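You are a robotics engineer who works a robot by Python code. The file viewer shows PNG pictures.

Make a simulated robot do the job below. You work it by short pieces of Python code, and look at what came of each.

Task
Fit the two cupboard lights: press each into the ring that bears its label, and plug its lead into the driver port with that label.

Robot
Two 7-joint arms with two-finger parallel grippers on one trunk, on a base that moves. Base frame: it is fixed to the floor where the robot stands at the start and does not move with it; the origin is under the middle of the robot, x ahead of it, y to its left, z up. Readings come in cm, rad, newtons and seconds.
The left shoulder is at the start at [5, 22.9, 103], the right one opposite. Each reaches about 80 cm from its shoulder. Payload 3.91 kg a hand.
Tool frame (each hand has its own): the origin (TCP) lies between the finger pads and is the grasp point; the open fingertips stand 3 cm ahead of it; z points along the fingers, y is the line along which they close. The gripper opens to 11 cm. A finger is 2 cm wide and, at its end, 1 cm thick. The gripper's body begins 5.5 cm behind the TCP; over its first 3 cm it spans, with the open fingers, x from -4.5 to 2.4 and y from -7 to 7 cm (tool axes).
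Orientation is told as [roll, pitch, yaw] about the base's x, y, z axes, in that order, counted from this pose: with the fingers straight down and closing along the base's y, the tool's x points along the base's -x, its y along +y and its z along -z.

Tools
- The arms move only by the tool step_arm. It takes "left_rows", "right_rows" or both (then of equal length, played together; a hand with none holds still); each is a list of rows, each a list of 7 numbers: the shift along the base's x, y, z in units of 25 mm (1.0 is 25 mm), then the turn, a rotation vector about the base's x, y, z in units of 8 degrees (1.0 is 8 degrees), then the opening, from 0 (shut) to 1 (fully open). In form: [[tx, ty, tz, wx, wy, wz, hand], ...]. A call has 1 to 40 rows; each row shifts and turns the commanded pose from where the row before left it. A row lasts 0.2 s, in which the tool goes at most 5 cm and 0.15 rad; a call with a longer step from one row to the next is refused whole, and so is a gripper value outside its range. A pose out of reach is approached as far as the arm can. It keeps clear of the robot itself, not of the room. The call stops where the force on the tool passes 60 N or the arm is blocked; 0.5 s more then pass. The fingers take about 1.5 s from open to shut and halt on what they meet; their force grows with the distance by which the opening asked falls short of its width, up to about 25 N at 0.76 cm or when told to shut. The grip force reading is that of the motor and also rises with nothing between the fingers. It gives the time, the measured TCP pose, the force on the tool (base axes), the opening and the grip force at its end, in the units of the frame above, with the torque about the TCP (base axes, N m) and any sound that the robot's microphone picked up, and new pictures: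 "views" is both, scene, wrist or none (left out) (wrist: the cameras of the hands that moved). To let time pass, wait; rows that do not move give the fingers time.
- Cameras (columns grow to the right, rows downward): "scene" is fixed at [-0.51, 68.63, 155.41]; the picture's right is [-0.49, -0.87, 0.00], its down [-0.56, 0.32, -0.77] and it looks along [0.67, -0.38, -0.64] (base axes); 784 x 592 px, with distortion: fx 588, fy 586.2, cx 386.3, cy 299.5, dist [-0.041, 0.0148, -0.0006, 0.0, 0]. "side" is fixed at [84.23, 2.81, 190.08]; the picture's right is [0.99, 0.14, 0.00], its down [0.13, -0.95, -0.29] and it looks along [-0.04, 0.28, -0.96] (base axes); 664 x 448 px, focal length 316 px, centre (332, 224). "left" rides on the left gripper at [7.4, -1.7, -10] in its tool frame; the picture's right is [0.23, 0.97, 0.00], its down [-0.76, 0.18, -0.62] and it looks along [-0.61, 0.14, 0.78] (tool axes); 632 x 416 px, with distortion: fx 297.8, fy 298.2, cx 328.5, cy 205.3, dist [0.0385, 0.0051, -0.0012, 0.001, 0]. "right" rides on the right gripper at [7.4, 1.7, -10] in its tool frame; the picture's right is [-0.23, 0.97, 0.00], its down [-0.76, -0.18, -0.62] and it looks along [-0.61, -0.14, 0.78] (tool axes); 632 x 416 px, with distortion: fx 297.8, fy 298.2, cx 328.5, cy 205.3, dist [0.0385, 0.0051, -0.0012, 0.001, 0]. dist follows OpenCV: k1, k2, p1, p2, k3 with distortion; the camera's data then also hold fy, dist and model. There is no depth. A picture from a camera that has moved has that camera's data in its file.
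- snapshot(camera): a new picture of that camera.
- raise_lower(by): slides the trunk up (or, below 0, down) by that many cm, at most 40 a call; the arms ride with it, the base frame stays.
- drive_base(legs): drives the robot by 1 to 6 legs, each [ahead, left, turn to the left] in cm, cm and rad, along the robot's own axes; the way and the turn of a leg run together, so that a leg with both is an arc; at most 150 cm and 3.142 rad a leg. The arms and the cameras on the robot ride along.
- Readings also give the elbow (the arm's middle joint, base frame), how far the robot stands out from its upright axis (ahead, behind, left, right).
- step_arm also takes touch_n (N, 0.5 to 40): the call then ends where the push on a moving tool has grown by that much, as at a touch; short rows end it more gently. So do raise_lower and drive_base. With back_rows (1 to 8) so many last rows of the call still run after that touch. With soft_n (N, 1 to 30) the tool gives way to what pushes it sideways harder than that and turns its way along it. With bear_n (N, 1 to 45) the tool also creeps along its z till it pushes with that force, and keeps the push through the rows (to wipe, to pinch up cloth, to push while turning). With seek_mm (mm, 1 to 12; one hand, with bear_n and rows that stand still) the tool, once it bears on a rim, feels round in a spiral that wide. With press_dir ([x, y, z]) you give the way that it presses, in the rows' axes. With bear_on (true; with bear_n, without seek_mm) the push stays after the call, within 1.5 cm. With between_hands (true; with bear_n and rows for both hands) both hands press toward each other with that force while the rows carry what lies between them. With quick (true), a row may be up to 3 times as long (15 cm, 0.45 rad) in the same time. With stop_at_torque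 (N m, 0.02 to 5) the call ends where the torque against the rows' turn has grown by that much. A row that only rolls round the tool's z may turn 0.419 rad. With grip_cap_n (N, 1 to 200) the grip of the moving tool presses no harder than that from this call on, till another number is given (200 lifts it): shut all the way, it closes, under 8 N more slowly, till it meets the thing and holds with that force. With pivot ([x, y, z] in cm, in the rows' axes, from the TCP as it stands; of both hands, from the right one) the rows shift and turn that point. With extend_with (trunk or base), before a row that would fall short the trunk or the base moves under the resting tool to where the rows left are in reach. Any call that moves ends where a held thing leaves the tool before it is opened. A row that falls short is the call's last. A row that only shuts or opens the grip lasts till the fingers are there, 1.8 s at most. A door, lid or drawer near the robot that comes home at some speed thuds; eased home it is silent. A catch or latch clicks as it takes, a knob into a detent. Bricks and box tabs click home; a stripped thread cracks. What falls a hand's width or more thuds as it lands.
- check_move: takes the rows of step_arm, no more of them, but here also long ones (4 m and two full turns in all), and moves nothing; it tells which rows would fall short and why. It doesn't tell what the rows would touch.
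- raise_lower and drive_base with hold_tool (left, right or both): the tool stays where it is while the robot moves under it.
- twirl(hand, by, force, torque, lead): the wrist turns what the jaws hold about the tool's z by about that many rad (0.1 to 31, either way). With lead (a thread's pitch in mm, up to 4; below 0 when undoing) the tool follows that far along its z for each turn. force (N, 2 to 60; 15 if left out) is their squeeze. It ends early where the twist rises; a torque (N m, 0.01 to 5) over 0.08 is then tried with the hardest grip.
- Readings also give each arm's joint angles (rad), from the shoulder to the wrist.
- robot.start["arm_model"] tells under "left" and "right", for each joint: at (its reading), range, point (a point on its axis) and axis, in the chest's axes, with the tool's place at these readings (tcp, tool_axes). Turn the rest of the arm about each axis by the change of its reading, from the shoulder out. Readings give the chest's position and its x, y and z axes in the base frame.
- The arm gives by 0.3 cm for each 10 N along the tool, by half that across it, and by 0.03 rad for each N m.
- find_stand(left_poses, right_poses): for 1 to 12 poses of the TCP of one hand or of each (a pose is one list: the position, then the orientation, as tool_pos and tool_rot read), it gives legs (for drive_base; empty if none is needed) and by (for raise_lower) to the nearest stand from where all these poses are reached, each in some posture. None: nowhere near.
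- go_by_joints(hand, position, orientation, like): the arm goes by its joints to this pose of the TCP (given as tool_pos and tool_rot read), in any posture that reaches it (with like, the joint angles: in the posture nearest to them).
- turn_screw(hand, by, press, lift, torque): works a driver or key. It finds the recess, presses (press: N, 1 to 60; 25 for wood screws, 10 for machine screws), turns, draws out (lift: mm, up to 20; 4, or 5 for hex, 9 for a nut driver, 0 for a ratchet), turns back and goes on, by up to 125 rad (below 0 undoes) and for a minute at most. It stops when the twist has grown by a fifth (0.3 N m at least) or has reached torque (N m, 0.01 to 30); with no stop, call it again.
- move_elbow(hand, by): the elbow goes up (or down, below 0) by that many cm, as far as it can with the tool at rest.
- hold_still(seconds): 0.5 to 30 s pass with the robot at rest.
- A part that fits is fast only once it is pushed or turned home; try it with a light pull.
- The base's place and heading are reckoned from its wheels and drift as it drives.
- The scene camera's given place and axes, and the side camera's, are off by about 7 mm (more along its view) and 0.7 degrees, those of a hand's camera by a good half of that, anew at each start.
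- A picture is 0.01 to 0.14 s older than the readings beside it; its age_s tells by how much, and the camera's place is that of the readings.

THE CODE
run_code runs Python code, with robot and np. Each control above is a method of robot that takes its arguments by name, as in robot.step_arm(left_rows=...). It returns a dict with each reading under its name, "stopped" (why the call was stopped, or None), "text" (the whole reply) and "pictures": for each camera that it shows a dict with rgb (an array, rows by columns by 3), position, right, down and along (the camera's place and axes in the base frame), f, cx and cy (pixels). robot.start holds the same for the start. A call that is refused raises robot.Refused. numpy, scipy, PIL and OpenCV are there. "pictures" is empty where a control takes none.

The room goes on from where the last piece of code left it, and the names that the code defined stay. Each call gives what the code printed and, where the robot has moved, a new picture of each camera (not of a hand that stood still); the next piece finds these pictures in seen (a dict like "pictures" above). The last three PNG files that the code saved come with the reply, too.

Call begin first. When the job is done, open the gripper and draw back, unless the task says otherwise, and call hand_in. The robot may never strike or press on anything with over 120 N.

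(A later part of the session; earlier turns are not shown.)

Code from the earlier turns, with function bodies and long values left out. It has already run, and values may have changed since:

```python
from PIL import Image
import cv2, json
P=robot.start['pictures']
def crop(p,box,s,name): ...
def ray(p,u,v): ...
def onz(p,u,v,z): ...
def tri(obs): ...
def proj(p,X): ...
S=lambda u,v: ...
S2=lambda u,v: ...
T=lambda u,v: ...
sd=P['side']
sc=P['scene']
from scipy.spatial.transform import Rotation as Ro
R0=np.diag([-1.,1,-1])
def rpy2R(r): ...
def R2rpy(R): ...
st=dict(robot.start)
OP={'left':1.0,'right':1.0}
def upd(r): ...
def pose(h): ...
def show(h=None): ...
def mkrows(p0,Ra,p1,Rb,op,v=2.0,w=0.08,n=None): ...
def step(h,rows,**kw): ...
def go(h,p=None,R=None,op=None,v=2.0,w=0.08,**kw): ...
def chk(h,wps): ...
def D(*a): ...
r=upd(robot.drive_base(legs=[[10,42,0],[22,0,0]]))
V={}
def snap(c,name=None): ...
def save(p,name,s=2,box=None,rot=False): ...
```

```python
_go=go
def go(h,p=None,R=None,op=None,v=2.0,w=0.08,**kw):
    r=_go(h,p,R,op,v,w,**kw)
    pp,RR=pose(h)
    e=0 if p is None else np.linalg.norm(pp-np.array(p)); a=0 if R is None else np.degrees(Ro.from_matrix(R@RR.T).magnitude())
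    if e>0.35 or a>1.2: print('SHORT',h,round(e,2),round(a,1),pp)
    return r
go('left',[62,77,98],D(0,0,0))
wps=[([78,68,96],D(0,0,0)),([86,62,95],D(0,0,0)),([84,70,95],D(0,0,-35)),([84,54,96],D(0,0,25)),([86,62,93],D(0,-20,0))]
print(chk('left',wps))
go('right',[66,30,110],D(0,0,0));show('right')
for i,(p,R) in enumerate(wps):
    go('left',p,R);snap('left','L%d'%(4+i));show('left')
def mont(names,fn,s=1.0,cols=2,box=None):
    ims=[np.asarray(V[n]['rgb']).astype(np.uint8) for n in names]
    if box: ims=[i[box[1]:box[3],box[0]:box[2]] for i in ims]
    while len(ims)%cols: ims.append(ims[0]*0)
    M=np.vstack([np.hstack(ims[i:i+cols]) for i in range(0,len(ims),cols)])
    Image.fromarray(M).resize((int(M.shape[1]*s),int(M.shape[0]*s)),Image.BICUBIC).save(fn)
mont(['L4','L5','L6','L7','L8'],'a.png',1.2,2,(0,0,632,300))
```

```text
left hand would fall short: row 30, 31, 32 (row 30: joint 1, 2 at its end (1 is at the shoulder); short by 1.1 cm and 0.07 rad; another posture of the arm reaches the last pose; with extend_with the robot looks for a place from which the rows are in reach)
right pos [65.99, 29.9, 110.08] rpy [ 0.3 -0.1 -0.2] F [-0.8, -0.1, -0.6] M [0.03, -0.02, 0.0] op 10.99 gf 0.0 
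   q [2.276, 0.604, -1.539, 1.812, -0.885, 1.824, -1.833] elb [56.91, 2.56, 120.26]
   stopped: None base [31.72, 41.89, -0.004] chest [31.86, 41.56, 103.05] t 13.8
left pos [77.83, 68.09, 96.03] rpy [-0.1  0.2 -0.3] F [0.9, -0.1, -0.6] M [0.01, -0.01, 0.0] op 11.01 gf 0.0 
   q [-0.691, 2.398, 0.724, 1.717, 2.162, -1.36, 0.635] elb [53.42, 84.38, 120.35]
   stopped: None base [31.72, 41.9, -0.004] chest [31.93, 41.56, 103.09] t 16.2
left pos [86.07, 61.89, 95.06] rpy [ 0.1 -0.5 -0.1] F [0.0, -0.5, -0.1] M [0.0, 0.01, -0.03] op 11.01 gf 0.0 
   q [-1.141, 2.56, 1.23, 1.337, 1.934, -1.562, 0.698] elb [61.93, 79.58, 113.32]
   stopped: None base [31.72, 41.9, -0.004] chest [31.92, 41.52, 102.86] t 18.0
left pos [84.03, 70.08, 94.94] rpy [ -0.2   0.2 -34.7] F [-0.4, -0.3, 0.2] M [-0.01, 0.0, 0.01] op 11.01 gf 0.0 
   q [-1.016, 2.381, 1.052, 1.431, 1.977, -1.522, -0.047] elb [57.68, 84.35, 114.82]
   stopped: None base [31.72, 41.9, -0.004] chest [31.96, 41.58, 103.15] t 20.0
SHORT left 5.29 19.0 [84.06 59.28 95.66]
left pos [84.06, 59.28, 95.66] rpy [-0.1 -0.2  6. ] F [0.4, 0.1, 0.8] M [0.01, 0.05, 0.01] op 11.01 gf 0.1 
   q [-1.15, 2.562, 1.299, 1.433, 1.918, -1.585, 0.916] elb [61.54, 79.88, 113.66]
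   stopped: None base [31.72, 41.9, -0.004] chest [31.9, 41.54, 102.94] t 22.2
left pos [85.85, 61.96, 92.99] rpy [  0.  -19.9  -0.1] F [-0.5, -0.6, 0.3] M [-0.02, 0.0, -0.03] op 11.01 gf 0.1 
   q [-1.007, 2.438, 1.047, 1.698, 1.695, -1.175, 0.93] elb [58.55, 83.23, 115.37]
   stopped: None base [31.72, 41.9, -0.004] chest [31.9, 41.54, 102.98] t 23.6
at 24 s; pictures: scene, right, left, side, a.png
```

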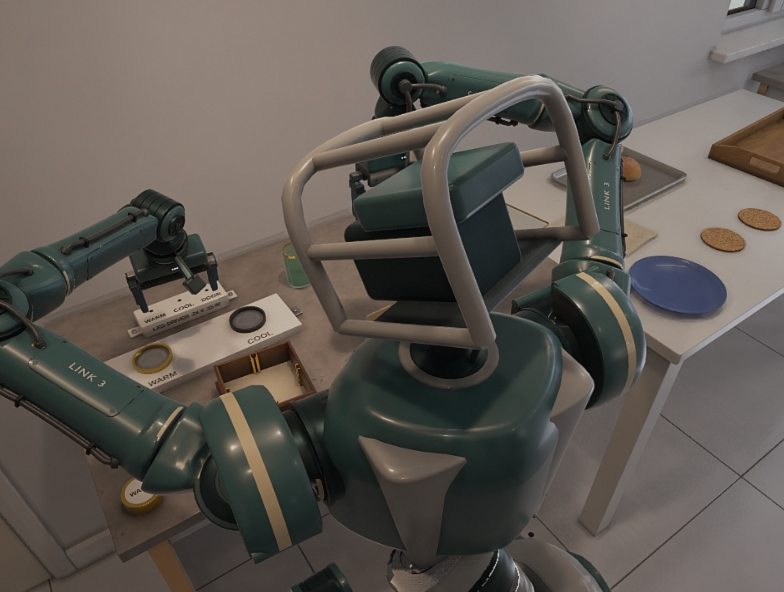

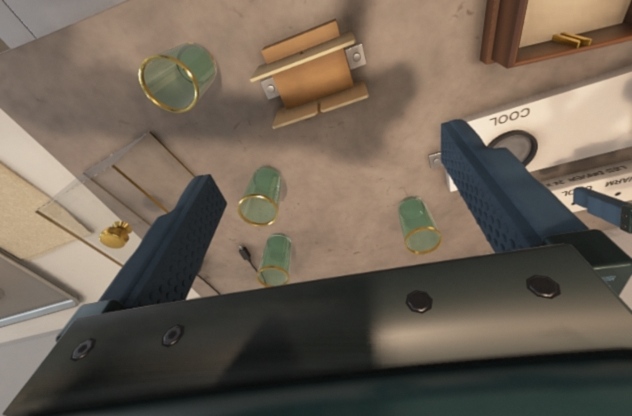

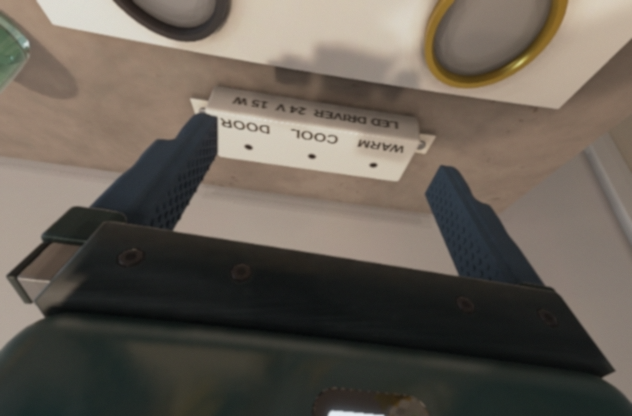

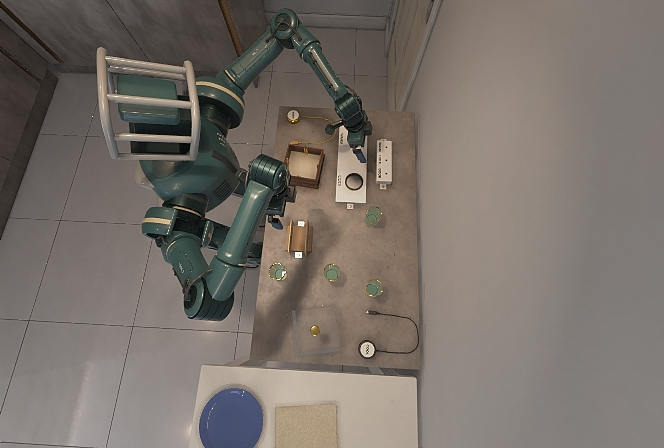

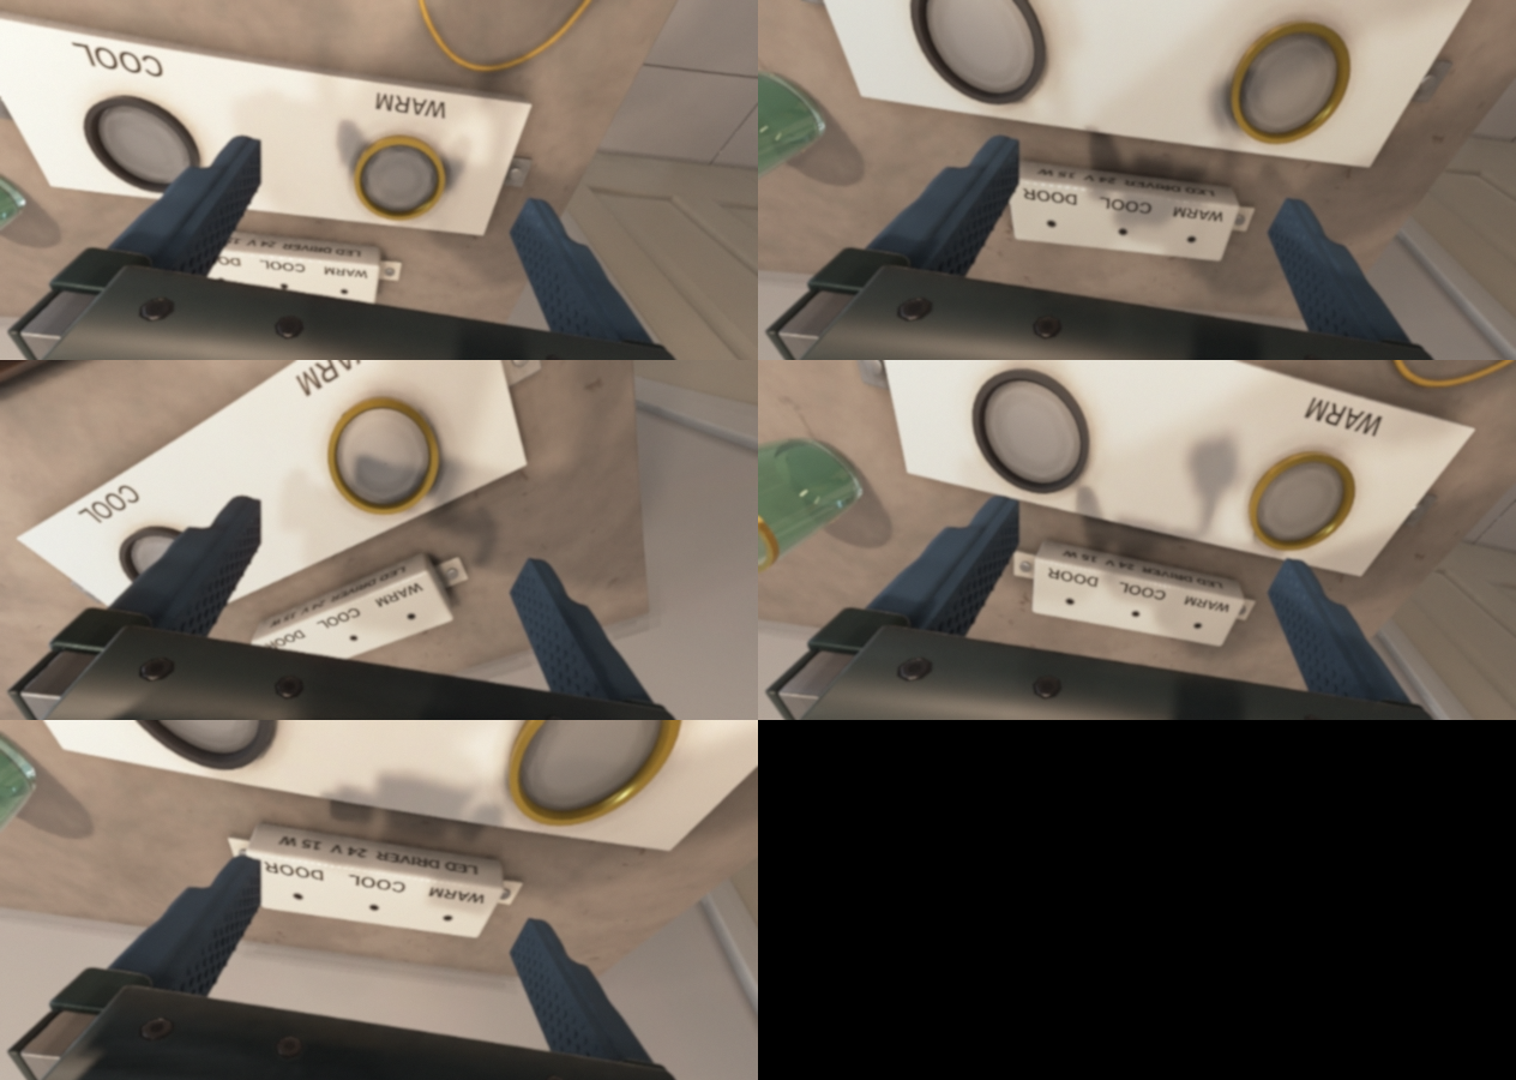

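```python
def gray(p): return np.asarray(p['rgb']).astype(float).mean(2)
def dot(p,u,v,r=6):
    g=gray(p)
    for _ in range(3):
        x0,y0=int(round(u)),int(round(v)); w=g[y0-r:y0+r+1,x0-r:x0+r+1]
        bg=np.percentile(w,70); m=np.clip(bg-w-0.25*(bg-w.min()),0,None)
        yy,xx=np.mgrid[-r:r+1,-r:r+1]; u=x0+(m*xx).sum()/m.sum(); v=y0+(m*yy).sum()/m.sum()
    return u,v
def m2(i,x,y): # montage 1.2 scale coordinates
    return (x+.5)/1.2-.5-632*(i%2),(y+.5)/1.2-.5-300*(i//2)
O={}
def add(name,view,uv): O.setdefault(name,{})[view]=tuple(map(float,uv))
raw={'pW':{0:(344,291),1:(1191,239),2:(411,616),3:(1197,625),4:(447,917)},'pC':{1:(1122,231),2:(353,638),3:(1135,613),4:(374,907)},'pD':{1:(1051,223),3:(1069,601),4:(298,896)}}
for k,d in raw.items():
    for i,xy in d.items(): add(k,'L%d'%(4+i),dot(V['L%d'%(4+i)],*m2(i,*xy),r=5))
rawc={'panFL':{0:(531,104),3:(1475,429)},'panBL':{0:(483,235),1:(1369,166),2:(527,464),3:(1360,576),4:(669,850)},'panBR':{0:(51,185),1:(861,96),3:(906,472),4:(63,748)},'drvBL':{1:(1220,261),2:(452,619),3:(1221,646),4:(478,937)}}
for k,d in rawc.items():
    for i,xy in d.items(): add(k,'L%d'%(4+i),m2(i,*xy))
for k,d in O.items(): print(k,*tri([(V[n],*uv) for n,uv in d.items()]))
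for n in V:
    p=V[n];t,R=p['tcp'];print(n,R.T@(p['position']-t),R.T@p['along'],R.T@p['right'])
H=lambda n,u,v:(V[n],(u+.5)/2-.5,(v+.5)/2-.5)
print('warm',tri([H('L1',762,229),H('L2',819,246),H('L3',636,280)]))
print('pintip',tri([H('L1',489,167),H('L2',535,182),H('L3',308,201)]))
print('spot',tri([H('L1',615,351),H('L2',654,368),H('L3',495,406)]))
print('corner',tri([H('L1',938,66),H('L2',1008,72),H('L3',833,91)]))
```

```text
pW [94.98 67.08 82.59] [0.08, 0.04, 0.17, 0.06, 0.17]
pC [95.47 61.64 82.56] [0.03, 0.16, 0.05, 0.2]
pD [95.57 56.22 83.09] [0.06, 0.08, 0.05]
panFL [75.9  76.87 81.31] [0.03, 0.03]
panBL [86.89 77.97 81.12] [0.06, 0.07, 0.15, 0.08, 0.21]
panBR [89.86 44.01 81.32] [0.13, 0.04, 0.04, 0.16]
drvBL [96.71 70.15 82.43] [0.05, 0.18, 0.05, 0.14]
L0 [ 7.4  -1.83 -9.97] [-0.61  0.14  0.78] [0.23 0.97 0.  ]
R0 [ 7.32  1.65 -9.91] [-0.61 -0.14  0.78] [-0.23  0.97 -0.  ]
L1 [  7.19  -1.77 -10.15] [-0.61  0.14  0.78] [0.23 0.97 0.  ]
L2 [  7.42  -1.72 -10.11] [-0.61  0.14  0.78] [0.22 0.97 0.  ]
L3 [  7.4   -1.85 -10.16] [-0.61  0.14  0.78] [0.23 0.97 0.  ]
L4 [  7.27  -1.85 -10.07] [-0.61  0.14  0.78] [ 0.23  0.97 -0.  ]
L5 [  7.27  -1.71 -10.1 ] [-0.6   0.14  0.78] [0.23 0.97 0.  ]
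L6 [  7.42  -1.77 -10.09] [-0.61  0.14  0.78] [0.23 0.97 0.  ]
L7 [ 7.46 -1.82 -9.97] [-0.61  0.14  0.78] [ 0.23  0.97 -0.  ]
L8 [  7.2   -1.87 -10.05] [-0.61  0.14  0.78] [ 0.23  0.97 -0.  ]
warm (array([57.11, 76.48, 82.08]), [0.08, 0.06, 0.02])
pintip (array([57.73, 65.05, 80.39]), [0.12, 0.07, 0.07])
spot (array([65.67, 71.71, 79.95]), [0.09, 0.05, 0.06])
corner (array([50.47, 81.41, 79.8 ]), [0.09, 0.1, 0.02])
at 24 s; pictures: none, as the robot has not moved
```

```python
from scipy.optimize import least_squares
AM=robot.start['arm_model']
def fk(h,q,allp=False):
    m=AM[h];R=np.eye(3);t=np.zeros(3);pts=[]
    for i in range(7):
        p=np.array(m['point'][i]);a=np.array(m['axis'][i]);a=a/np.linalg.norm(a)
        pts.append(R@p+t)
        Ri=Ro.from_rotvec(a*(q[i]-m['at'][i])).as_matrix()
        t=R@(p-Ri@p)+t;R=R@Ri
    T=R@np.array(m['tcp'])+t;RT=R@np.array(m['tool_axes']).T
    return (T,RT,np.array(pts)) if allp else (T,RT)
def chest(): return np.array(st['chest position'],float),np.array(st['chest axes'],float).T
def ik(h,p,R,q0,ch=None,reg=0.05,qref=None):
    c,C=ch if ch is not None else chest()
    pl=C.T@(np.array(p,float)-c);Rl=C.T@R
    rg=np.array(AM[h]['range']);q0=np.clip(q0,rg[:,0]+.02,rg[:,1]-.02); qref=q0 if qref is None else qref
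    def f(q):
        T,RT=fk(h,q);return np.r_[T-pl,20*Ro.from_matrix(RT@Rl.T).as_rotvec(),reg*(q-qref)]
    s=least_squares(f,q0,bounds=(rg[:,0]+.01,rg[:,1]-.01),max_nfev=60)
    e=np.linalg.norm(s.fun[:6]);mar=np.minimum(s.x-rg[:,0],rg[:,1]-s.x).min()
    el=C@fk(h,s.x,True)[2][3]+c
    return s.x,e,mar,el
for h in('left','right'):
    c,C=chest();T,RT=fk(h,st[h+'_joint angles']);print(C@T+c,st[h+'_tool_pos'],np.degrees(R2rpy(C@RT)))
rng=np.random.default_rng(0)
def iks(h,p,R,ch=None,n=14):
    rg=np.array(AM[h]['range']);out=[]
    for i in range(n):
        q,e,m,el=ik(h,p,R,rng.uniform(rg[:,0],rg[:,1]),ch,reg=0.02,qref=rg.mean(1))
        if e<0.2 and not any(np.abs(q-o[0]).max()<0.2 for o in out): out.append((q,e,m,el))
    return sorted(out,key=lambda o:-o[2])
for p,R in [([57,76.5,84],D(0,0,0)),([83,69.5,85],D(0,0,0)),([93,67,86],D(0,-50,0))]:
    print(p)
    for o in iks('left',p,R): print('  ',o[0],round(o[2],2),o[3])
# sizes
Z=82.1
print('light edges',[onz(*H('L3',u,v),Z) for u,v in [(558,275),(714,280),(631,347),(640,208)]])
print('plug',[onz(*H('L1',u,v),80.9) for u,v in [(474,193),(505,193),(480,249),(510,250)]])
print('pin',[onz(*H('L3',u,v),80.45) for u,v in [(298,205),(319,203),(304,230),(326,229)]])
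save(V['L3'],'a.png',8,(125,85,205,155));save(V['L6'],'b.png',6,(255,20,395,140));save(V['L2'],'c.png',8,(235,75,305,160))
```

```text
[85.99 61.97 93.06] [85.85, 61.96, 92.99] [ -0.02 -19.95   0.  ]
[ 66.06  29.88 110.11] [65.96, 29.97, 110.17] [-0.09  0.07 -0.02]
[57, 76.5, 84]
   [ 2.61 -0.14  2.48  2.49  1.    0.5   1.66] 0.02 [ 54.02  61.33 128.78]
   [ 0.28  2.04 -0.5   2.49 -1.42  1.11 -2.43] 0.02 [ 35.15  92.58 115.97]
   [ 1.01  1.78 -1.06  2.49  1.61 -1.46  0.74] 0.02 [ 33.63  95.12 106.33]
   [ 0.79  1.81 -0.87  2.49  1.62 -1.4   0.74] 0.02 [ 33.76  94.89 108.11]
   [ 0.19  2.13 -0.45  2.49  1.76 -1.01  0.69] 0.02 [ 35.99  91.18 118.73]
   [-0.32  1.13  0.52  2.49  1.44 -2.    0.71] 0.01 [34.96 92.94 90.83]
   [ 2.36 -0.39  2.27  2.49 -1.84 -0.83 -1.72] 0.01 [ 58.51  53.9  122.77]
[83, 69.5, 85]
   [-0.95  2.49  0.63  1.55  2.12 -1.11  0.54] 0.08 [ 58.69  82.22 116.31]
   [ 1.06  0.71 -0.75  1.55  1.14 -2.    0.6 ] 0.01 [59.08 83.51 92.34]
   [ 2.18 -0.39  2.48  1.55  0.9   1.04  2.44] 0.01 [ 61.81  53.61 118.23]
[93, 67, 86]
   [ 1.5   0.93 -1.63  1.77  0.73 -0.96  1.14] 0.75 [ 57.16  88.   101.44]
   [ 1.    0.84 -0.96  1.77  0.61 -1.17  0.84] 0.75 [56.2  86.29 92.1 ]
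   [ 1.73  0.9  -1.94  1.77  0.77 -0.86  1.28] 0.63 [ 57.68  87.45 105.63]
   [ 1.3   0.92 -1.36  1.77 -2.45  1.05 -2.12] 0.41 [56.77 87.83 97.86]
   [ 1.93  0.83 -2.21  1.77 -2.36  0.76 -1.72] 0.36 [ 58.22  86.13 109.57]
   [-1.04  2.43  0.66  1.77  0.77 -0.63  1.62] 0.11 [ 58.88  83.57 113.91]
light edges [array([57.5 , 73.83, 82.1 ]), array([56.46, 79.12, 82.1 ]), array([59.79, 76.85, 82.1 ]), array([54.61, 76.1 , 82.1 ])]
plug [array([58.86, 64.54, 80.9 ]), array([58.56, 65.79, 80.9 ]), array([61.28, 64.87, 80.9 ]), array([61.02, 66.16, 80.9 ])]
pin [array([57.85, 64.73, 80.45]), array([57.6 , 65.43, 80.45]), array([58.73, 64.8 , 80.45]), array([58.51, 65.55, 80.45])]
at 24 s; pictures: a.png, b.png, c.png
```

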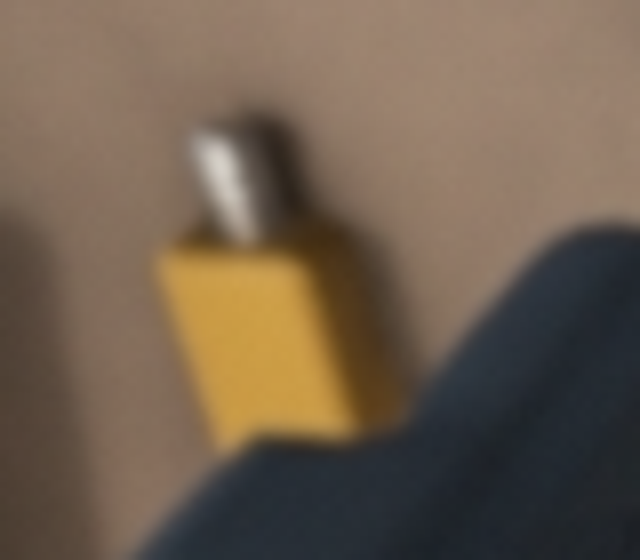

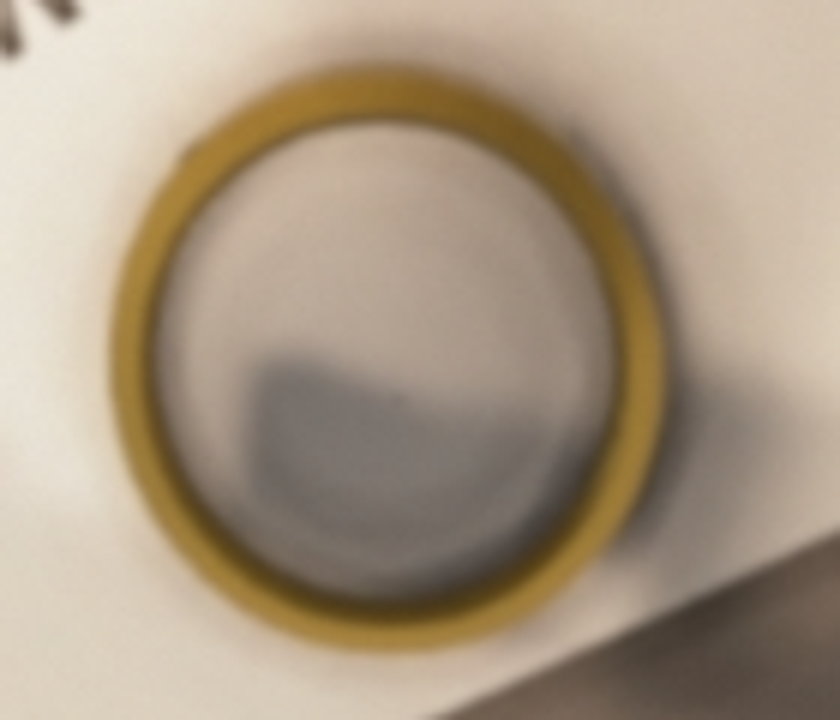

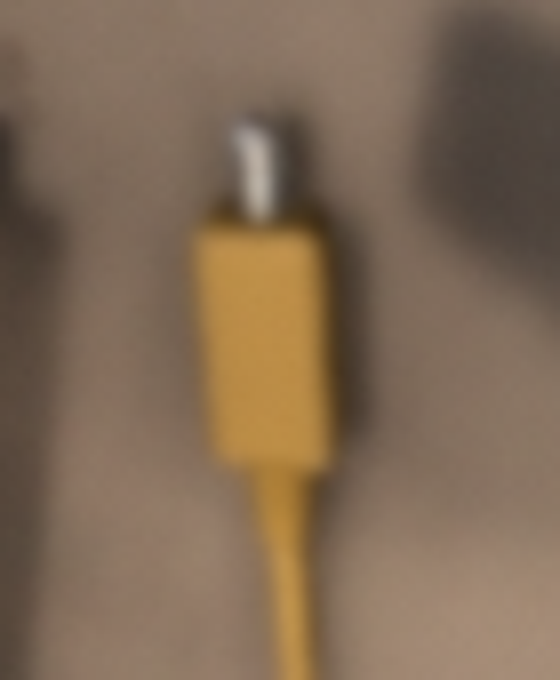

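```python
r=upd(robot.raise_lower(by=17));show()
def best(h,p,R,ch=None,n=10):
    c,C=ch if ch is not None else chest()
    pl=C.T@(np.array(p,float)-c);Rl=C.T@R
    rg=np.array(AM[h]['range']);mid=rg.mean(1);half=(rg[:,1]-rg[:,0])/2;out=[]
    def f(q):
        T,RT=fk(h,q);return np.r_[T-pl,20*Ro.from_matrix(RT@Rl.T).as_rotvec(),0.3*((q-mid)/half)**3]
    for i in range(n):
        s=least_squares(f,rng.uniform(rg[:,0]+.1,rg[:,1]-.1),bounds=(rg[:,0],rg[:,1]),max_nfev=120)
        q=s.x;e=np.linalg.norm(s.fun[:6]);m=np.minimum(q-rg[:,0],rg[:,1]-q).min()
        if e<0.3 and not any(np.abs(q-o[0]).max()<0.3 for o in out): out.append((q,e,m,C@fk(h,q,True)[2][3]+c))
    return sorted(out,key=lambda o:-o[2])
for p,R in [([57,76.5,84],D(0,0,0)),([83,69.5,85],D(0,0,0)),([83,69.5,85],D(0,0,90)),([93,67,86],D(0,-35,0)),([61,73,82.6],D(0,55,0)),([66,73,82.6],D(0,55,60))]:
    print(p,np.degrees(R2rpy(R)))
    for o in best('left',p,R,n=8): print('  ',o[0],round(o[2],2),o[3])
```

```text
left pos [85.96, 62.04, 109.99] rpy [  0.  -19.9   0. ] F [0.1, -0.1, 0.6] M [-0.03, -0.02, -0.01] op 11.01 gf 0.1 
   q [-1.004, 2.442, 1.045, 1.696, 1.7, -1.176, 0.929] elb [58.72, 82.92, 132.17]
right pos [66.03, 29.88, 127.02] rpy [0.  0.1 0.1] F [-0.2, -0.1, -0.4] M [0.04, -0.04, -0.02] op 10.99 gf 0.1 
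   q [2.285, 0.602, -1.548, 1.808, -0.881, 1.824, -1.841] elb [56.96, 2.43, 137.17]
   stopped: None base [31.72, 41.9, -0.004] chest [31.88, 41.69, 119.71] t 26.3
[57, 76.5, 84] [0. 0. 0.]
   [ 0.31  1.54 -1.    2.3  -2.09  1.09 -2.27] 0.22 [ 38.9   95.51 117.67]
   [ 0.24  1.54 -0.93  2.3   1.05 -1.09  0.87] 0.22 [ 38.86  95.51 117.62]
   [-0.84  1.83  0.02  2.3   1.07 -0.85  1.04] 0.22 [ 44.38  94.5  123.54]
   [ 1.84 -0.16  2.55  2.3   2.08  0.71  0.92] 0.01 [ 67.05  60.47 126.36]
[83, 69.5, 85] [0. 0. 0.]
   [ 1.19  0.8  -1.49  1.42  1.34 -1.34  0.64] 0.67 [ 58.51  85.34 111.32]
   [ 1.3   0.8  -1.67  1.42 -1.72  1.26 -2.49] 0.52 [ 59.24  85.32 113.45]
   [ 1.75 -0.38  2.43  1.42  1.2   0.84  2.33] 0.02 [ 66.02  54.21 123.52]
   [ 1.74 -0.39  2.41  1.42 -1.92 -0.86 -0.82] 0.01 [ 65.93  53.85 123.17]
   [ 0.75 -0.4   0.75  1.42  2.39  1.77  2.54] 0.01 [57.82 53.76 99.36]
[83, 69.5, 85] [ 0.  0. 90.]
   [ 1.02  0.77 -1.22  1.42  1.2  -1.46  2.17] 0.54 [ 57.42  84.81 107.97]
   [ 0.68 -0.31  0.59  1.42  2.53  1.84 -2.09] 0.09 [56.94 56.   97.5 ]
[93, 67, 86] [  0. -35.   0.]
   [ 0.89  0.7  -1.09  1.43  0.67 -1.02  0.76] 0.99 [ 56.9   83.1  104.72]
   [ 1.29  0.75 -1.73  1.43 -2.3   0.8  -2.1 ] 0.56 [ 60.08  84.14 112.75]
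   [ 0.6  -0.35  0.55  1.43  2.83  1.25  2.67] 0.03 [55.09 54.87 96.4 ]
[61, 73, 82.6] [ 0. 55.  0.]
   [ 1.19  0.87 -1.89  1.46  1.92 -1.75  0.56] 0.26 [ 56.75  87.   111.27]
   [ 1.19  0.87 -1.89  1.46 -1.22  1.75 -2.58] 0.26 [ 56.75  87.   111.26]
[66, 73, 82.6] [ 0. 55. 60.]
   [ 0.78  1.11 -1.32  1.35 -0.9   1.46 -2.14] 0.54 [ 48.44  91.36 108.93]
   [ 0.61  1.07 -1.05  1.35  2.13 -1.54  1.05] 0.47 [ 47.21  90.94 106.86]
   [ 1.43 -0.02  2.31  1.34 -1.85 -1.75 -0.24] 0.26 [ 67.5   65.36 113.96]
   [ 1.42 -0.03  2.29  1.35  1.3   1.76  2.9 ] 0.1 [ 67.45  65.13 113.7 ]
at 26 s; pictures: scene, right, left, side
```

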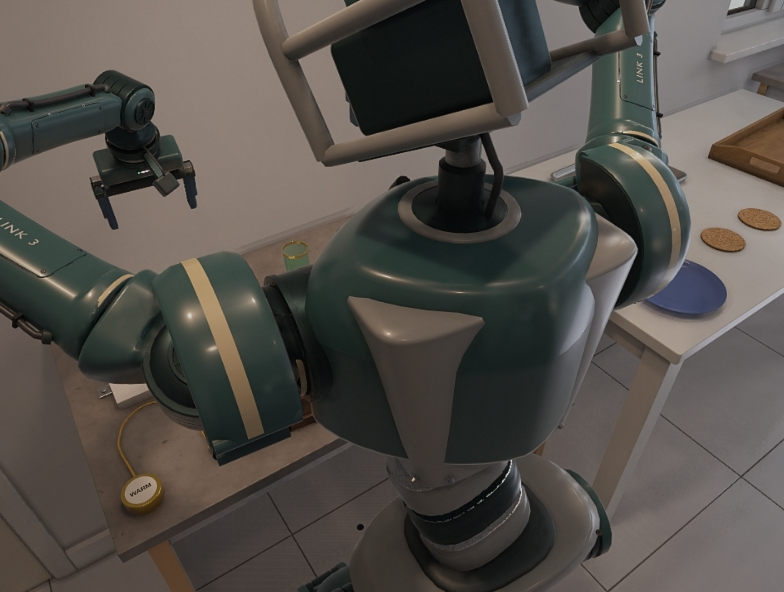

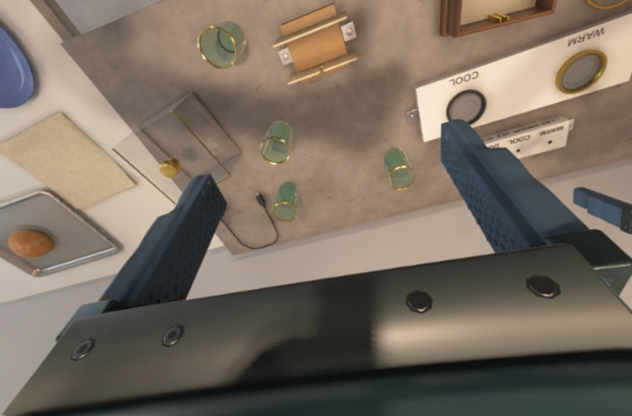

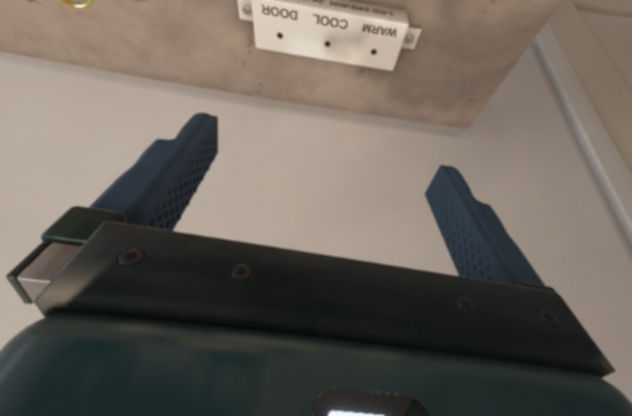

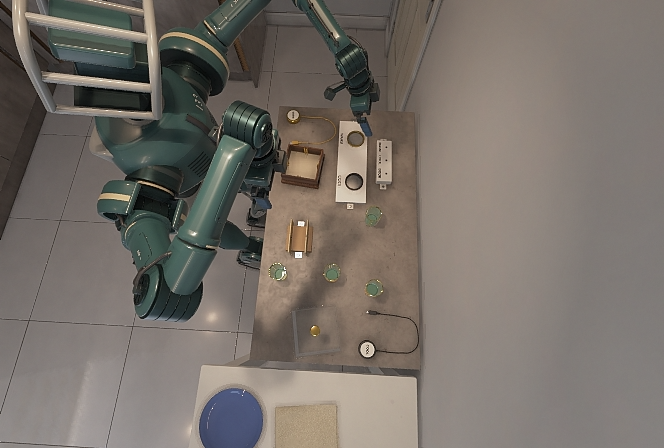

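```python
go('left',[72,78,110],D(0,0,0))
q,e,m,el=ik('left',[72,76,105],D(0,0,0),np.array([1.19,0.8,-1.49,1.42,1.34,-1.34,0.64]));print(q,e,m,el)
r=upd(robot.go_by_joints(hand='left',position=[72,76,105],orientation=[0,0,0],like=list(map(float,q))));show('left')
def lookpose(target,dist,r,p,y,h='left',off=(0,-0.22)):
    # tool pose so that target appears near the upper middle of the picture
    R=D(r,p,y); sg=1 if h=='left' else -1
    c=np.array([7.4,-1.7*sg,-10]);al=np.array([-.61,.14*sg,.78]);dn=np.array([-.76,.18*sg,-.62]);rt=np.array([.23*sg,.97,0])
    d=al+off[1]*dn+off[0]*rt;d/=np.linalg.norm(d)
    return np.array(target)-R@(c+d*dist),R
tg=[91,65,82]
wps=[lookpose(tg,26,0,0,0),lookpose(tg,26,0,0,60),lookpose(tg,25,0,0,-60),lookpose(tg,25,0,-25,-20),lookpose(tg,25,-25,0,0),lookpose(tg,25,22,0,0),lookpose(tg,26,0,15,0)]
for w in wps: print(w[0])
print(chk('left',wps))
```

```text
[ 1.45  1.28 -1.3   1.97  1.6  -1.73  0.7 ] 0.00010299565919230225 0.27765704622668275 [ 48.01  93.49 119.2 ]
left pos [72.02, 75.94, 105.05] rpy [ 0.1  0.1 -0.2] F [0.3, 0.7, 0.3] M [-0.02, 0.02, 0.01] op 11.01 gf 0.1 
   q [1.445, 1.272, -1.306, 1.97, 1.592, -1.719, 0.696] elb [47.64, 93.57, 119.73]
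   stopped: None base [31.72, 41.9, -0.004] chest [31.88, 41.68, 120.4] t 33.6
[87.14 64.15 95.3 ]
[89.81 61.23 95.3 ]
[88.63 67.59 94.4 ]
[82.9  67.15 91.79]
[87.58 69.56 93.56]
[87.58 59.66 93.22]
[90.72 64.15 95.84]
every row is in reach
at 34 s; pictures: scene, left, side
```

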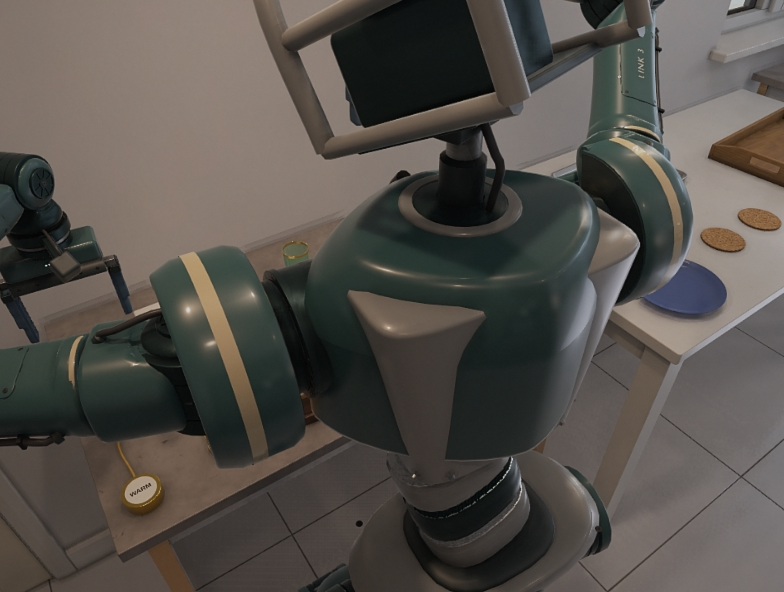

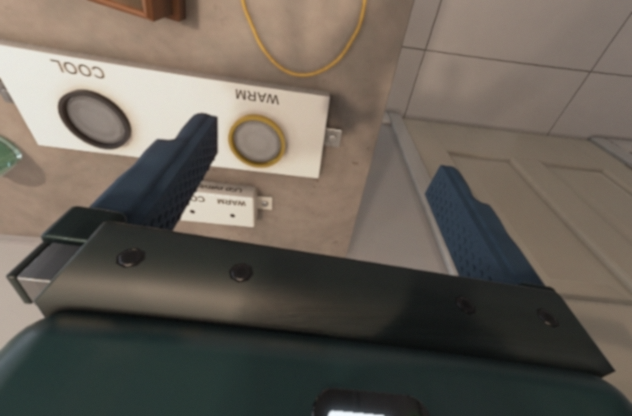

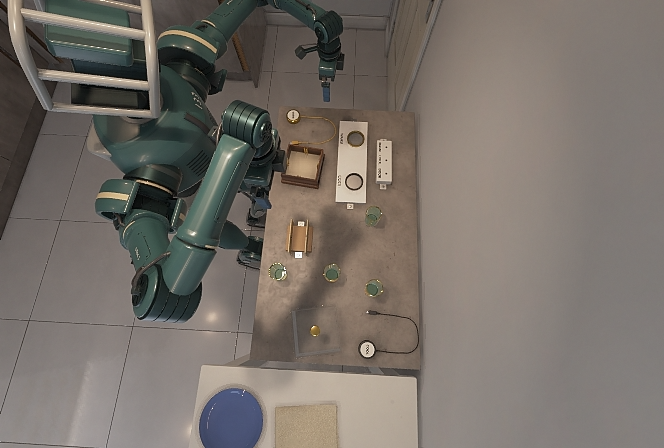

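```python
def snap(c,name=None):
    p=dict(robot.snapshot(camera=c)['pictures'][c])
    if c in('left','right'): p['tcp']=pose(c)
    if name: V[name]=p
    return p
names=[]
for i,(p,R) in enumerate(wps):
    go('left',p,R);upd(robot.hold_still(seconds=0.5));snap('left','LC%d'%i);names.append('LC%d'%i)
show('left')
mont(names,'a.png',1.0,2,(0,0,632,290))
a=snap('left');b=snap('left');print(a['position'],b['position'],a['along'],b['along'])
for i in range(3): print(upd(robot.hold_still(seconds=0.5))['left_tool_pos'],snap('left')['position'])
```

```text
left pos [90.54, 64.06, 95.97] rpy [ 0.2 15.  -0.1] F [-0.2, -1.0, -0.4] M [-0.01, -0.01, 0.0] op 11.01 gf 0.0 
   q [1.414, 0.326, -1.415, 0.679, 1.482, -1.768, 0.354] elb [66.5, 72.36, 116.16]
   stopped: None base [31.72, 41.9, -0.004] chest [31.85, 41.61, 120.5] t 58.8
[ 86.02  62.23 107.52] [ 86.02  62.23 107.52] [ 0.39  0.14 -0.91] [ 0.39  0.14 -0.91]
[90.54, 64.07, 95.97] [ 86.02  62.25 107.51]
[90.54, 64.07, 95.96] [ 86.02  62.25 107.51]
[90.54, 64.07, 95.96] [ 86.02  62.25 107.51]
at 60 s; pictures: scene, left, side, a.png
```

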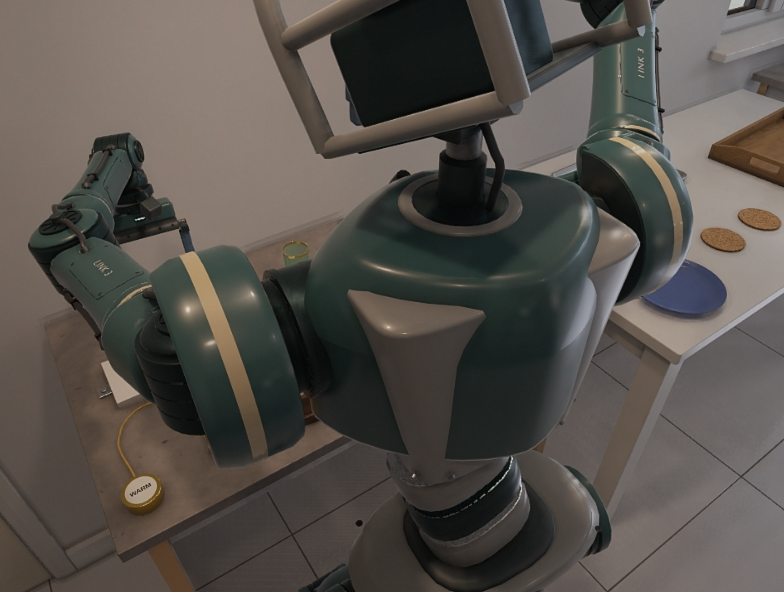

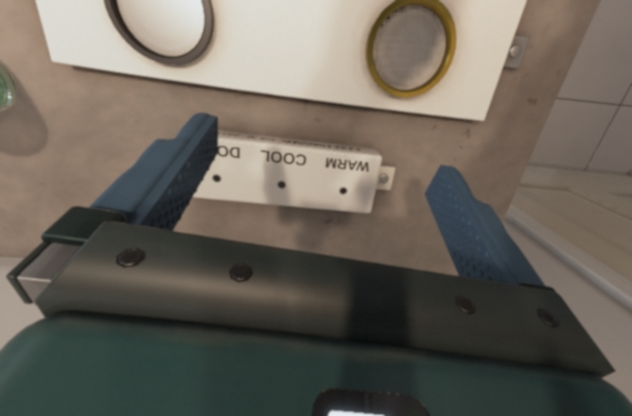

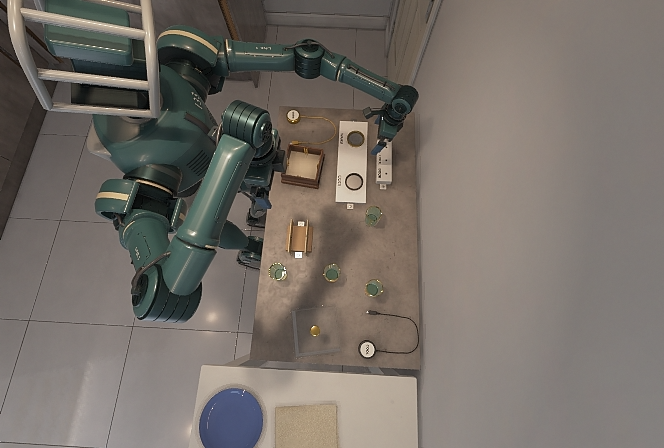

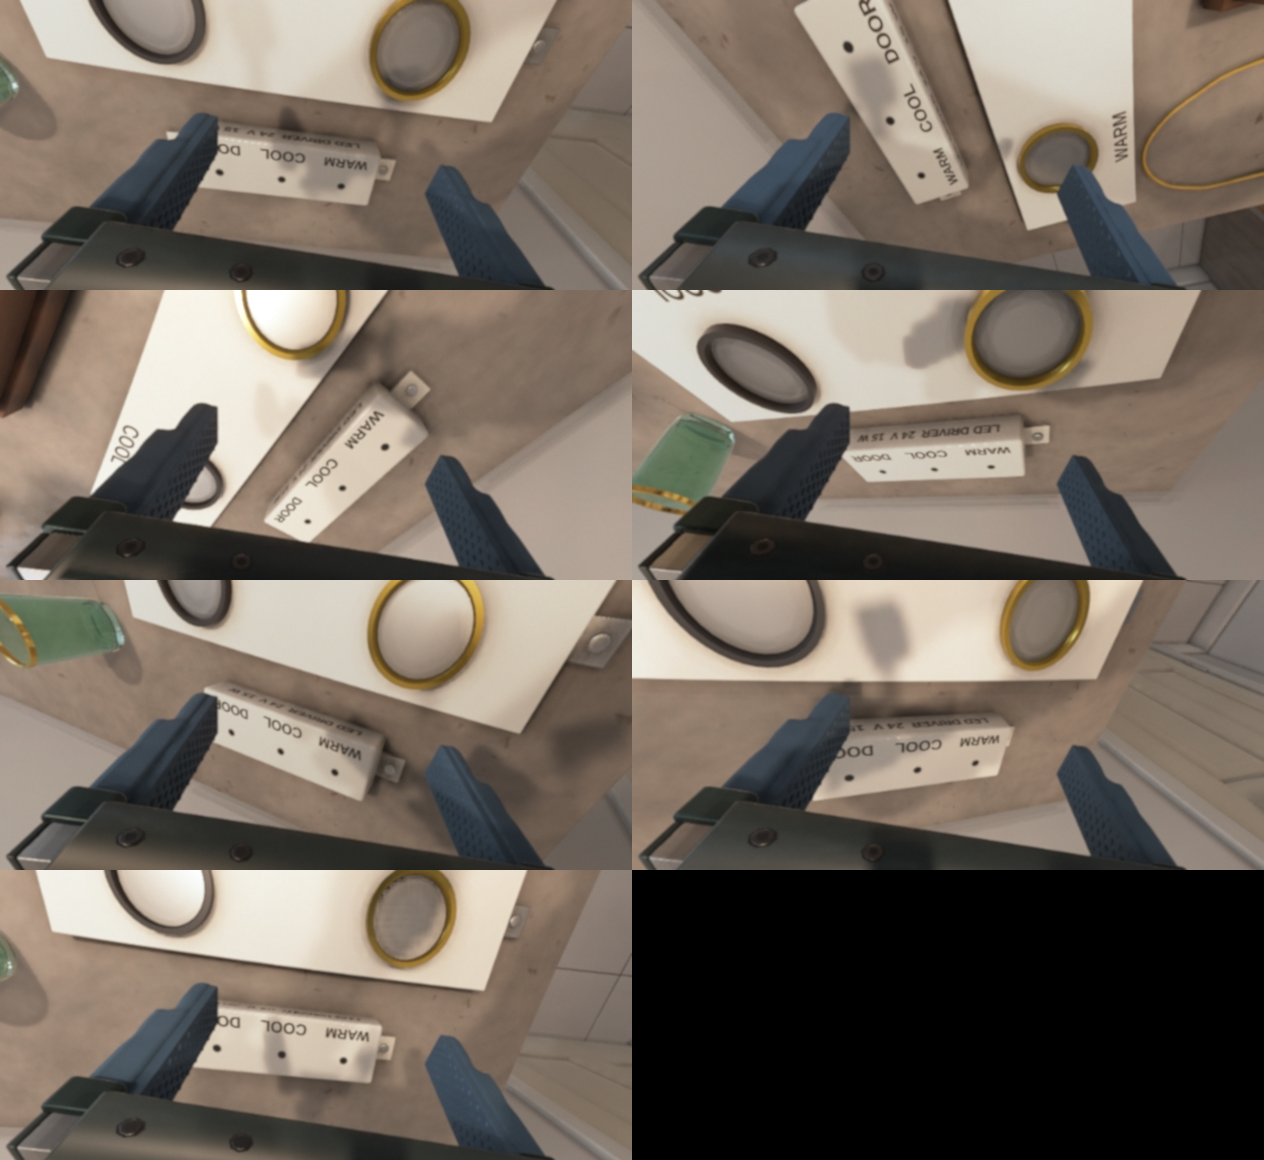

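```python
def m1(i,x,y,h=290): return x-632*(i%2),y-h*(i//2)
raw={'pW':{0:(341,186),1:(921,175),2:(385,447),3:(991,467),4:(334,772),5:(975,763),6:(343,1060)},
'pC':{0:(281,179),1:(890,120),2:(342,488),3:(934,469),4:(280,751),5:(917,770),6:(282,1054)},
'pD':{0:(220,172),1:(848,46),2:(307,521),3:(882,471),4:(231,732),5:(849,778),6:(216,1048)}}
for k,d in raw.items():
    for i,xy in d.items(): add(k,'LC%d'%i,dot(V['LC%d'%i],*m1(i,*xy),r=5))
rawc={'panBL':{0:(492,122),1:(1028,230),3:(1161,378),4:(520,733),5:(1097,679),6:(484,991)},'panBR':{0:(47,57),3:(735,421),4:(131,618),6:(52,931)}}
for k,d in rawc.items():
    for i,xy in d.items(): add(k,'LC%d'%i,m1(i,*xy))
def nominal(h):
    sg=1 if h=='left' else -1
    Ms=[];
    for n,p in V.items():
        if n[0]==h[0].upper() and 'tcp' in p:
            t,R=p['tcp'];Ms.append(np.c_[R.T@p['right'],R.T@p['down'],R.T@p['along'],R.T@(p['position']-t)])
    M=np.mean(Ms,0);U,_,Vt=np.linalg.svd(M[:,:3]);return U@Vt,M[:,3],np.std(Ms,0)
print(nominal('left'))
NOM={'left':nominal('left')[:2]}
def corr(p,x,h='left',mix=0.0):
    Rc=np.c_[p['right'],p['down'],p['along']];pos=np.array(p['position'],float)
    if mix:
        t,R=p['tcp'];R2=R@NOM[h][0];p2=t+R@NOM[h][1]
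        Rc=Ro.from_rotvec(mix*Ro.from_matrix(R2@Rc.T).as_rotvec()).as_matrix()@Rc;pos=pos+mix*(p2-pos)
    pos=pos+Rc@x[:3];Rc=Rc@Ro.from_rotvec(x[3:6]).as_matrix()
    q=dict(p);q.update(position=pos,right=Rc[:,0],down=Rc[:,1],along=Rc[:,2]);return q
def BA(O,h,mix,views=None):
    keys=[k for k in O if sum(1 for n in O[k] if views is None or n in views)>=2]
    X0=np.concatenate([tri([(V[n],*uv) for n,uv in O[k].items() if views is None or n in views])[0] for k in keys])
    def f(x):
        r=[];C={}
        for j,k in enumerate(keys):
            for n,uv in O[k].items():
                if views is not None and n not in views: continue
                if n not in C: C[n]=corr(V[n],x[:6],h,mix)
                r+=list((proj(C[n],x[6+3*j:9+3*j])[0]-uv)*(1 if k[0:2] in('pW','pC','pD') else .5))
        return np.r_[r,x[:3]/0.35*.5,x[3:6]/0.006*.5]
    s=least_squares(f,np.r_[np.zeros(6),X0],x_scale=np.r_[1,1,1,.02,.02,.02,np.ones(len(X0))])
    cov=np.linalg.inv(s.jac.T@s.jac)*np.mean(s.fun**2)
    print('mix',mix,'rms',np.sqrt(np.mean(s.fun[:-6]**2)).round(3),'dx',s.x[:3],np.degrees(s.x[3:6]),'sd',np.sqrt(np.diag(cov))[:3],np.degrees(np.sqrt(np.diag(cov))[3:6]))
    return s.x[:6],{k:s.x[6+3*j:9+3*j] for j,k in enumerate(keys)}
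for mix in(0,0.5,1):
    x,X=BA(O,'left',mix);print(X)
x,X=BA(O,'left',0,names);print(X)
```

```text
(array([[ 0.23, -0.76, -0.61],
       [ 0.97,  0.18,  0.14],
       [ 0.  , -0.62,  0.78]]), array([  7.35,  -1.77, -10.06]), array([[0.  , 0.  , 0.  , 0.09],
       [0.  , 0.  , 0.  , 0.07],
       [0.  , 0.  , 0.  , 0.08]]))
mix 0 rms 0.544 dx [-0.22  0.28 -0.68] [-0.36  0.45 -0.15] sd [0.09 0.09 0.09] [0.17 0.17 0.15]
{'pW': array([95.12, 67.18, 83.12]), 'pC': array([95.66, 61.65, 83.08]), 'pD': array([96.2 , 56.12, 83.07]), 'panFL': array([75.77, 76.73, 82.18]), 'panBL': array([86.75, 78.09, 81.9 ]), 'panBR': array([90.13, 43.76, 81.67]), 'drvBL': array([96.73, 70.24, 83.06])}
mix 0.5 rms 0.443 dx [-0.16  0.21 -0.4 ] [-0.37  0.33 -0.16] sd [0.07 0.07 0.07] [0.13 0.14 0.12]
{'pW': array([95.1 , 67.15, 83.08]), 'pC': array([95.62, 61.67, 83.07]), 'pD': array([96.13, 56.2 , 83.08]), 'panFL': array([75.93, 76.88, 81.81]), 'panBL': array([86.82, 77.96, 81.84]), 'panBR': array([90.11, 43.94, 81.65]), 'drvBL': array([96.72, 70.19, 82.99])}
mix 1 rms 0.515 dx [-0.09  0.14 -0.13] [-0.38  0.2  -0.18] sd [0.08 0.08 0.08] [0.15 0.16 0.14]
{'pW': array([95.09, 67.13, 83.04]), 'pC': array([95.58, 61.69, 83.06]), 'pD': array([96.07, 56.27, 83.09]), 'panFL': array([76.09, 77.02, 81.45]), 'panBL': array([86.9 , 77.84, 81.77]), 'panBR': array([90.1 , 44.1 , 81.64]), 'drvBL': array([96.72, 70.15, 82.92])}
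mix 0 rms 0.507 dx [-0.18  0.23 -0.36] [-0.3   0.41 -0.6 ] sd [0.11 0.11 0.33] [0.19 0.24 0.26]
{'pW': array([95.07, 67.2 , 83.09]), 'pC': array([95.64, 61.72, 83.1 ]), 'pD': array([96.19, 56.26, 83.1 ]), 'panBL': array([86.72, 77.91, 81.94]), 'panBR': array([90.21, 44.2 , 81.99])}
at 60 s; pictures: none, as the robot has not moved
```

```python
CAL={}
CAL['left'],X=BA(O,'left',0.5)
def C(n):
    p=V[n] if isinstance(n,str) else n
    h=p.get('hand') or ('left' if n[0]=='L' else 'right')
    return corr(p,CAL[h],h,0.5)
from scipy.ndimage import map_coordinates, gaussian_filter
def chan(p,kind):
    a=np.asarray(p['rgb']).astype(float)
    if kind=='y': return (a[...,0]-a[...,2])/(a.sum(2)+20)*300
    return a.mean(2)
def circ(c,r,n=72):
    t=np.arange(n)*2*np.pi/n;return np.array(c)+r*np.c_[np.cos(t),np.sin(t),0*t]
def overlay(n,curves,box=None,s=4):
    p=C(n);im=np.asarray(p['rgb']).astype(np.uint8)
    if box is None:
        uv=np.vstack([proj(p,c) for c in curves]);c0=uv.mean(0);hw=max(np.ptp(uv,axis=0).max()/2+15,30)
        box=(int(c0[0]-hw),int(c0[1]-hw),int(c0[0]+hw),int(c0[1]+hw));s=480/(box[2]-box[0])
        im=Image.fromarray(im).crop(box).resize((480,480),Image.BICUBIC)
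    else:
        im=Image.fromarray(im).crop(box);im=im.resize((int(im.width*s),int(im.height*s)),Image.BICUBIC)
    im=np.array(im);cols=[(255,0,0),(0,255,0),(0,128,255),(255,0,255),(0,255,255)]
    for i,c in enumerate(curves):
        for u,v in proj(p,c):
            cv2.circle(im,(int(round((u+.5-box[0])*s-.5)),int(round((v+.5-box[1])*s-.5))),1,cols[i%5],-1)
    return im
def grid(ims,fn,cols=3):
    ims=list(ims)
    while len(ims)%cols: ims.append(ims[0]*0)
    Image.fromarray(np.vstack([np.hstack(ims[i:i+cols]) for i in range(0,len(ims),cols)])).save(fn)
def edgepts(n,c,r,kind,sign,w=0.35,nang=48,sel=None):
    p=C(n);g=gaussian_filter(chan(p,kind),0.6);out=[]
    for t in np.arange(nang)*2*np.pi/nang:
        d=np.array([np.cos(t),np.sin(t),0])
        if sel and not sel(p,d): continue
        rr=np.linspace(r-w,r+w,41);uv=proj(p,np.array(c)+rr[:,None]*d)
        if uv.min()<2 or uv[:,0].max()>629 or uv[:,1].max()>413: continue
        v=map_coordinates(g,[uv[:,1],uv[:,0]],order=3,mode='nearest');dv=sign*np.gradient(v);i=np.argmax(dv)
        if 1<i<39 and sign*(v[-1]-v[0])>8: out.append(uv[i])
    return np.array(out)
def fitcirc(ns,c,r,kind,sign,w=0.35,sel=None,fixz=False,it=3):
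    x=np.r_[c,r].astype(float)
    for _ in range(it):
        E={n:edgepts(n,x[:3],x[3],kind,sign,w,sel=(None if sel is None else (lambda p,d:sel(p,d,x[:3])))) for n in ns}
        RR=[ray(C(n),*uv) for n in ns for uv in E[n]];o=np.array([a for a,b in RR]);d=np.array([b for a,b in RR])
        def f(y):
            Q=o+d*((y[2]-o[:,2])/d[:,2])[:,None];return np.r_[np.linalg.norm(Q[:,:2]-y[:2],axis=1)-y[3],(y[2]-c[2])*(100 if fixz else .01)]
        s=least_squares(f,x,loss='cauchy',f_scale=0.05);x=s.x
    print('circle',x,'n',len(o),'med',np.median(np.abs(s.fun)).round(3));return x
print(tri([(C('L1'),381,114),(C('L2'),409.3,122.8),(C('L3'),317.8,139.8)]))
print('spot',tri([(C(n),u/2-.25,v/2-.25) for n,u,v in [('L1',615,351),('L2',654,368),('L3',495,406)]]))
lw=fitcirc(['L1','L2','L3'],[57.2,76.5,82.6],2.1,'y',1)
far=lambda p,d,c:np.dot(d[:2],(c-p['position'])[:2])>-0.5
rv=['L4','L5','L6','L7','LC0','LC3','LC4','LC5','LC6']
rw=fitcirc(rv,[83.0,69.5,82.4],3.2,'y',-1,0.5,sel=far)
grid([overlay(n,[circ(lw[:3],lw[3]),circ(lw[:3],2.65)]) for n in['L1','L2','L3']],'a.png')
grid([overlay(n,[circ(rw[:3],rw[3]),circ(rw[:3],2.72)]) for n in rv],'b.png')
```

```text
mix 0.5 rms 0.443 dx [-0.16  0.21 -0.4 ] [-0.37  0.33 -0.16] sd [0.07 0.07 0.07] [0.13 0.14 0.12]
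(array([57.1 , 76.47, 82.55]), [0.04, 0.01, 0.03])
spot (array([65.73, 71.77, 80.4 ]), [0.03, 0.01, 0.02])
circle [57.14 76.43 82.8   2.21] n 144 med 0.017
circle [83.12 69.58 82.52  3.38] n 207 med 0.027
at 60 s; pictures: a.png, b.png
```

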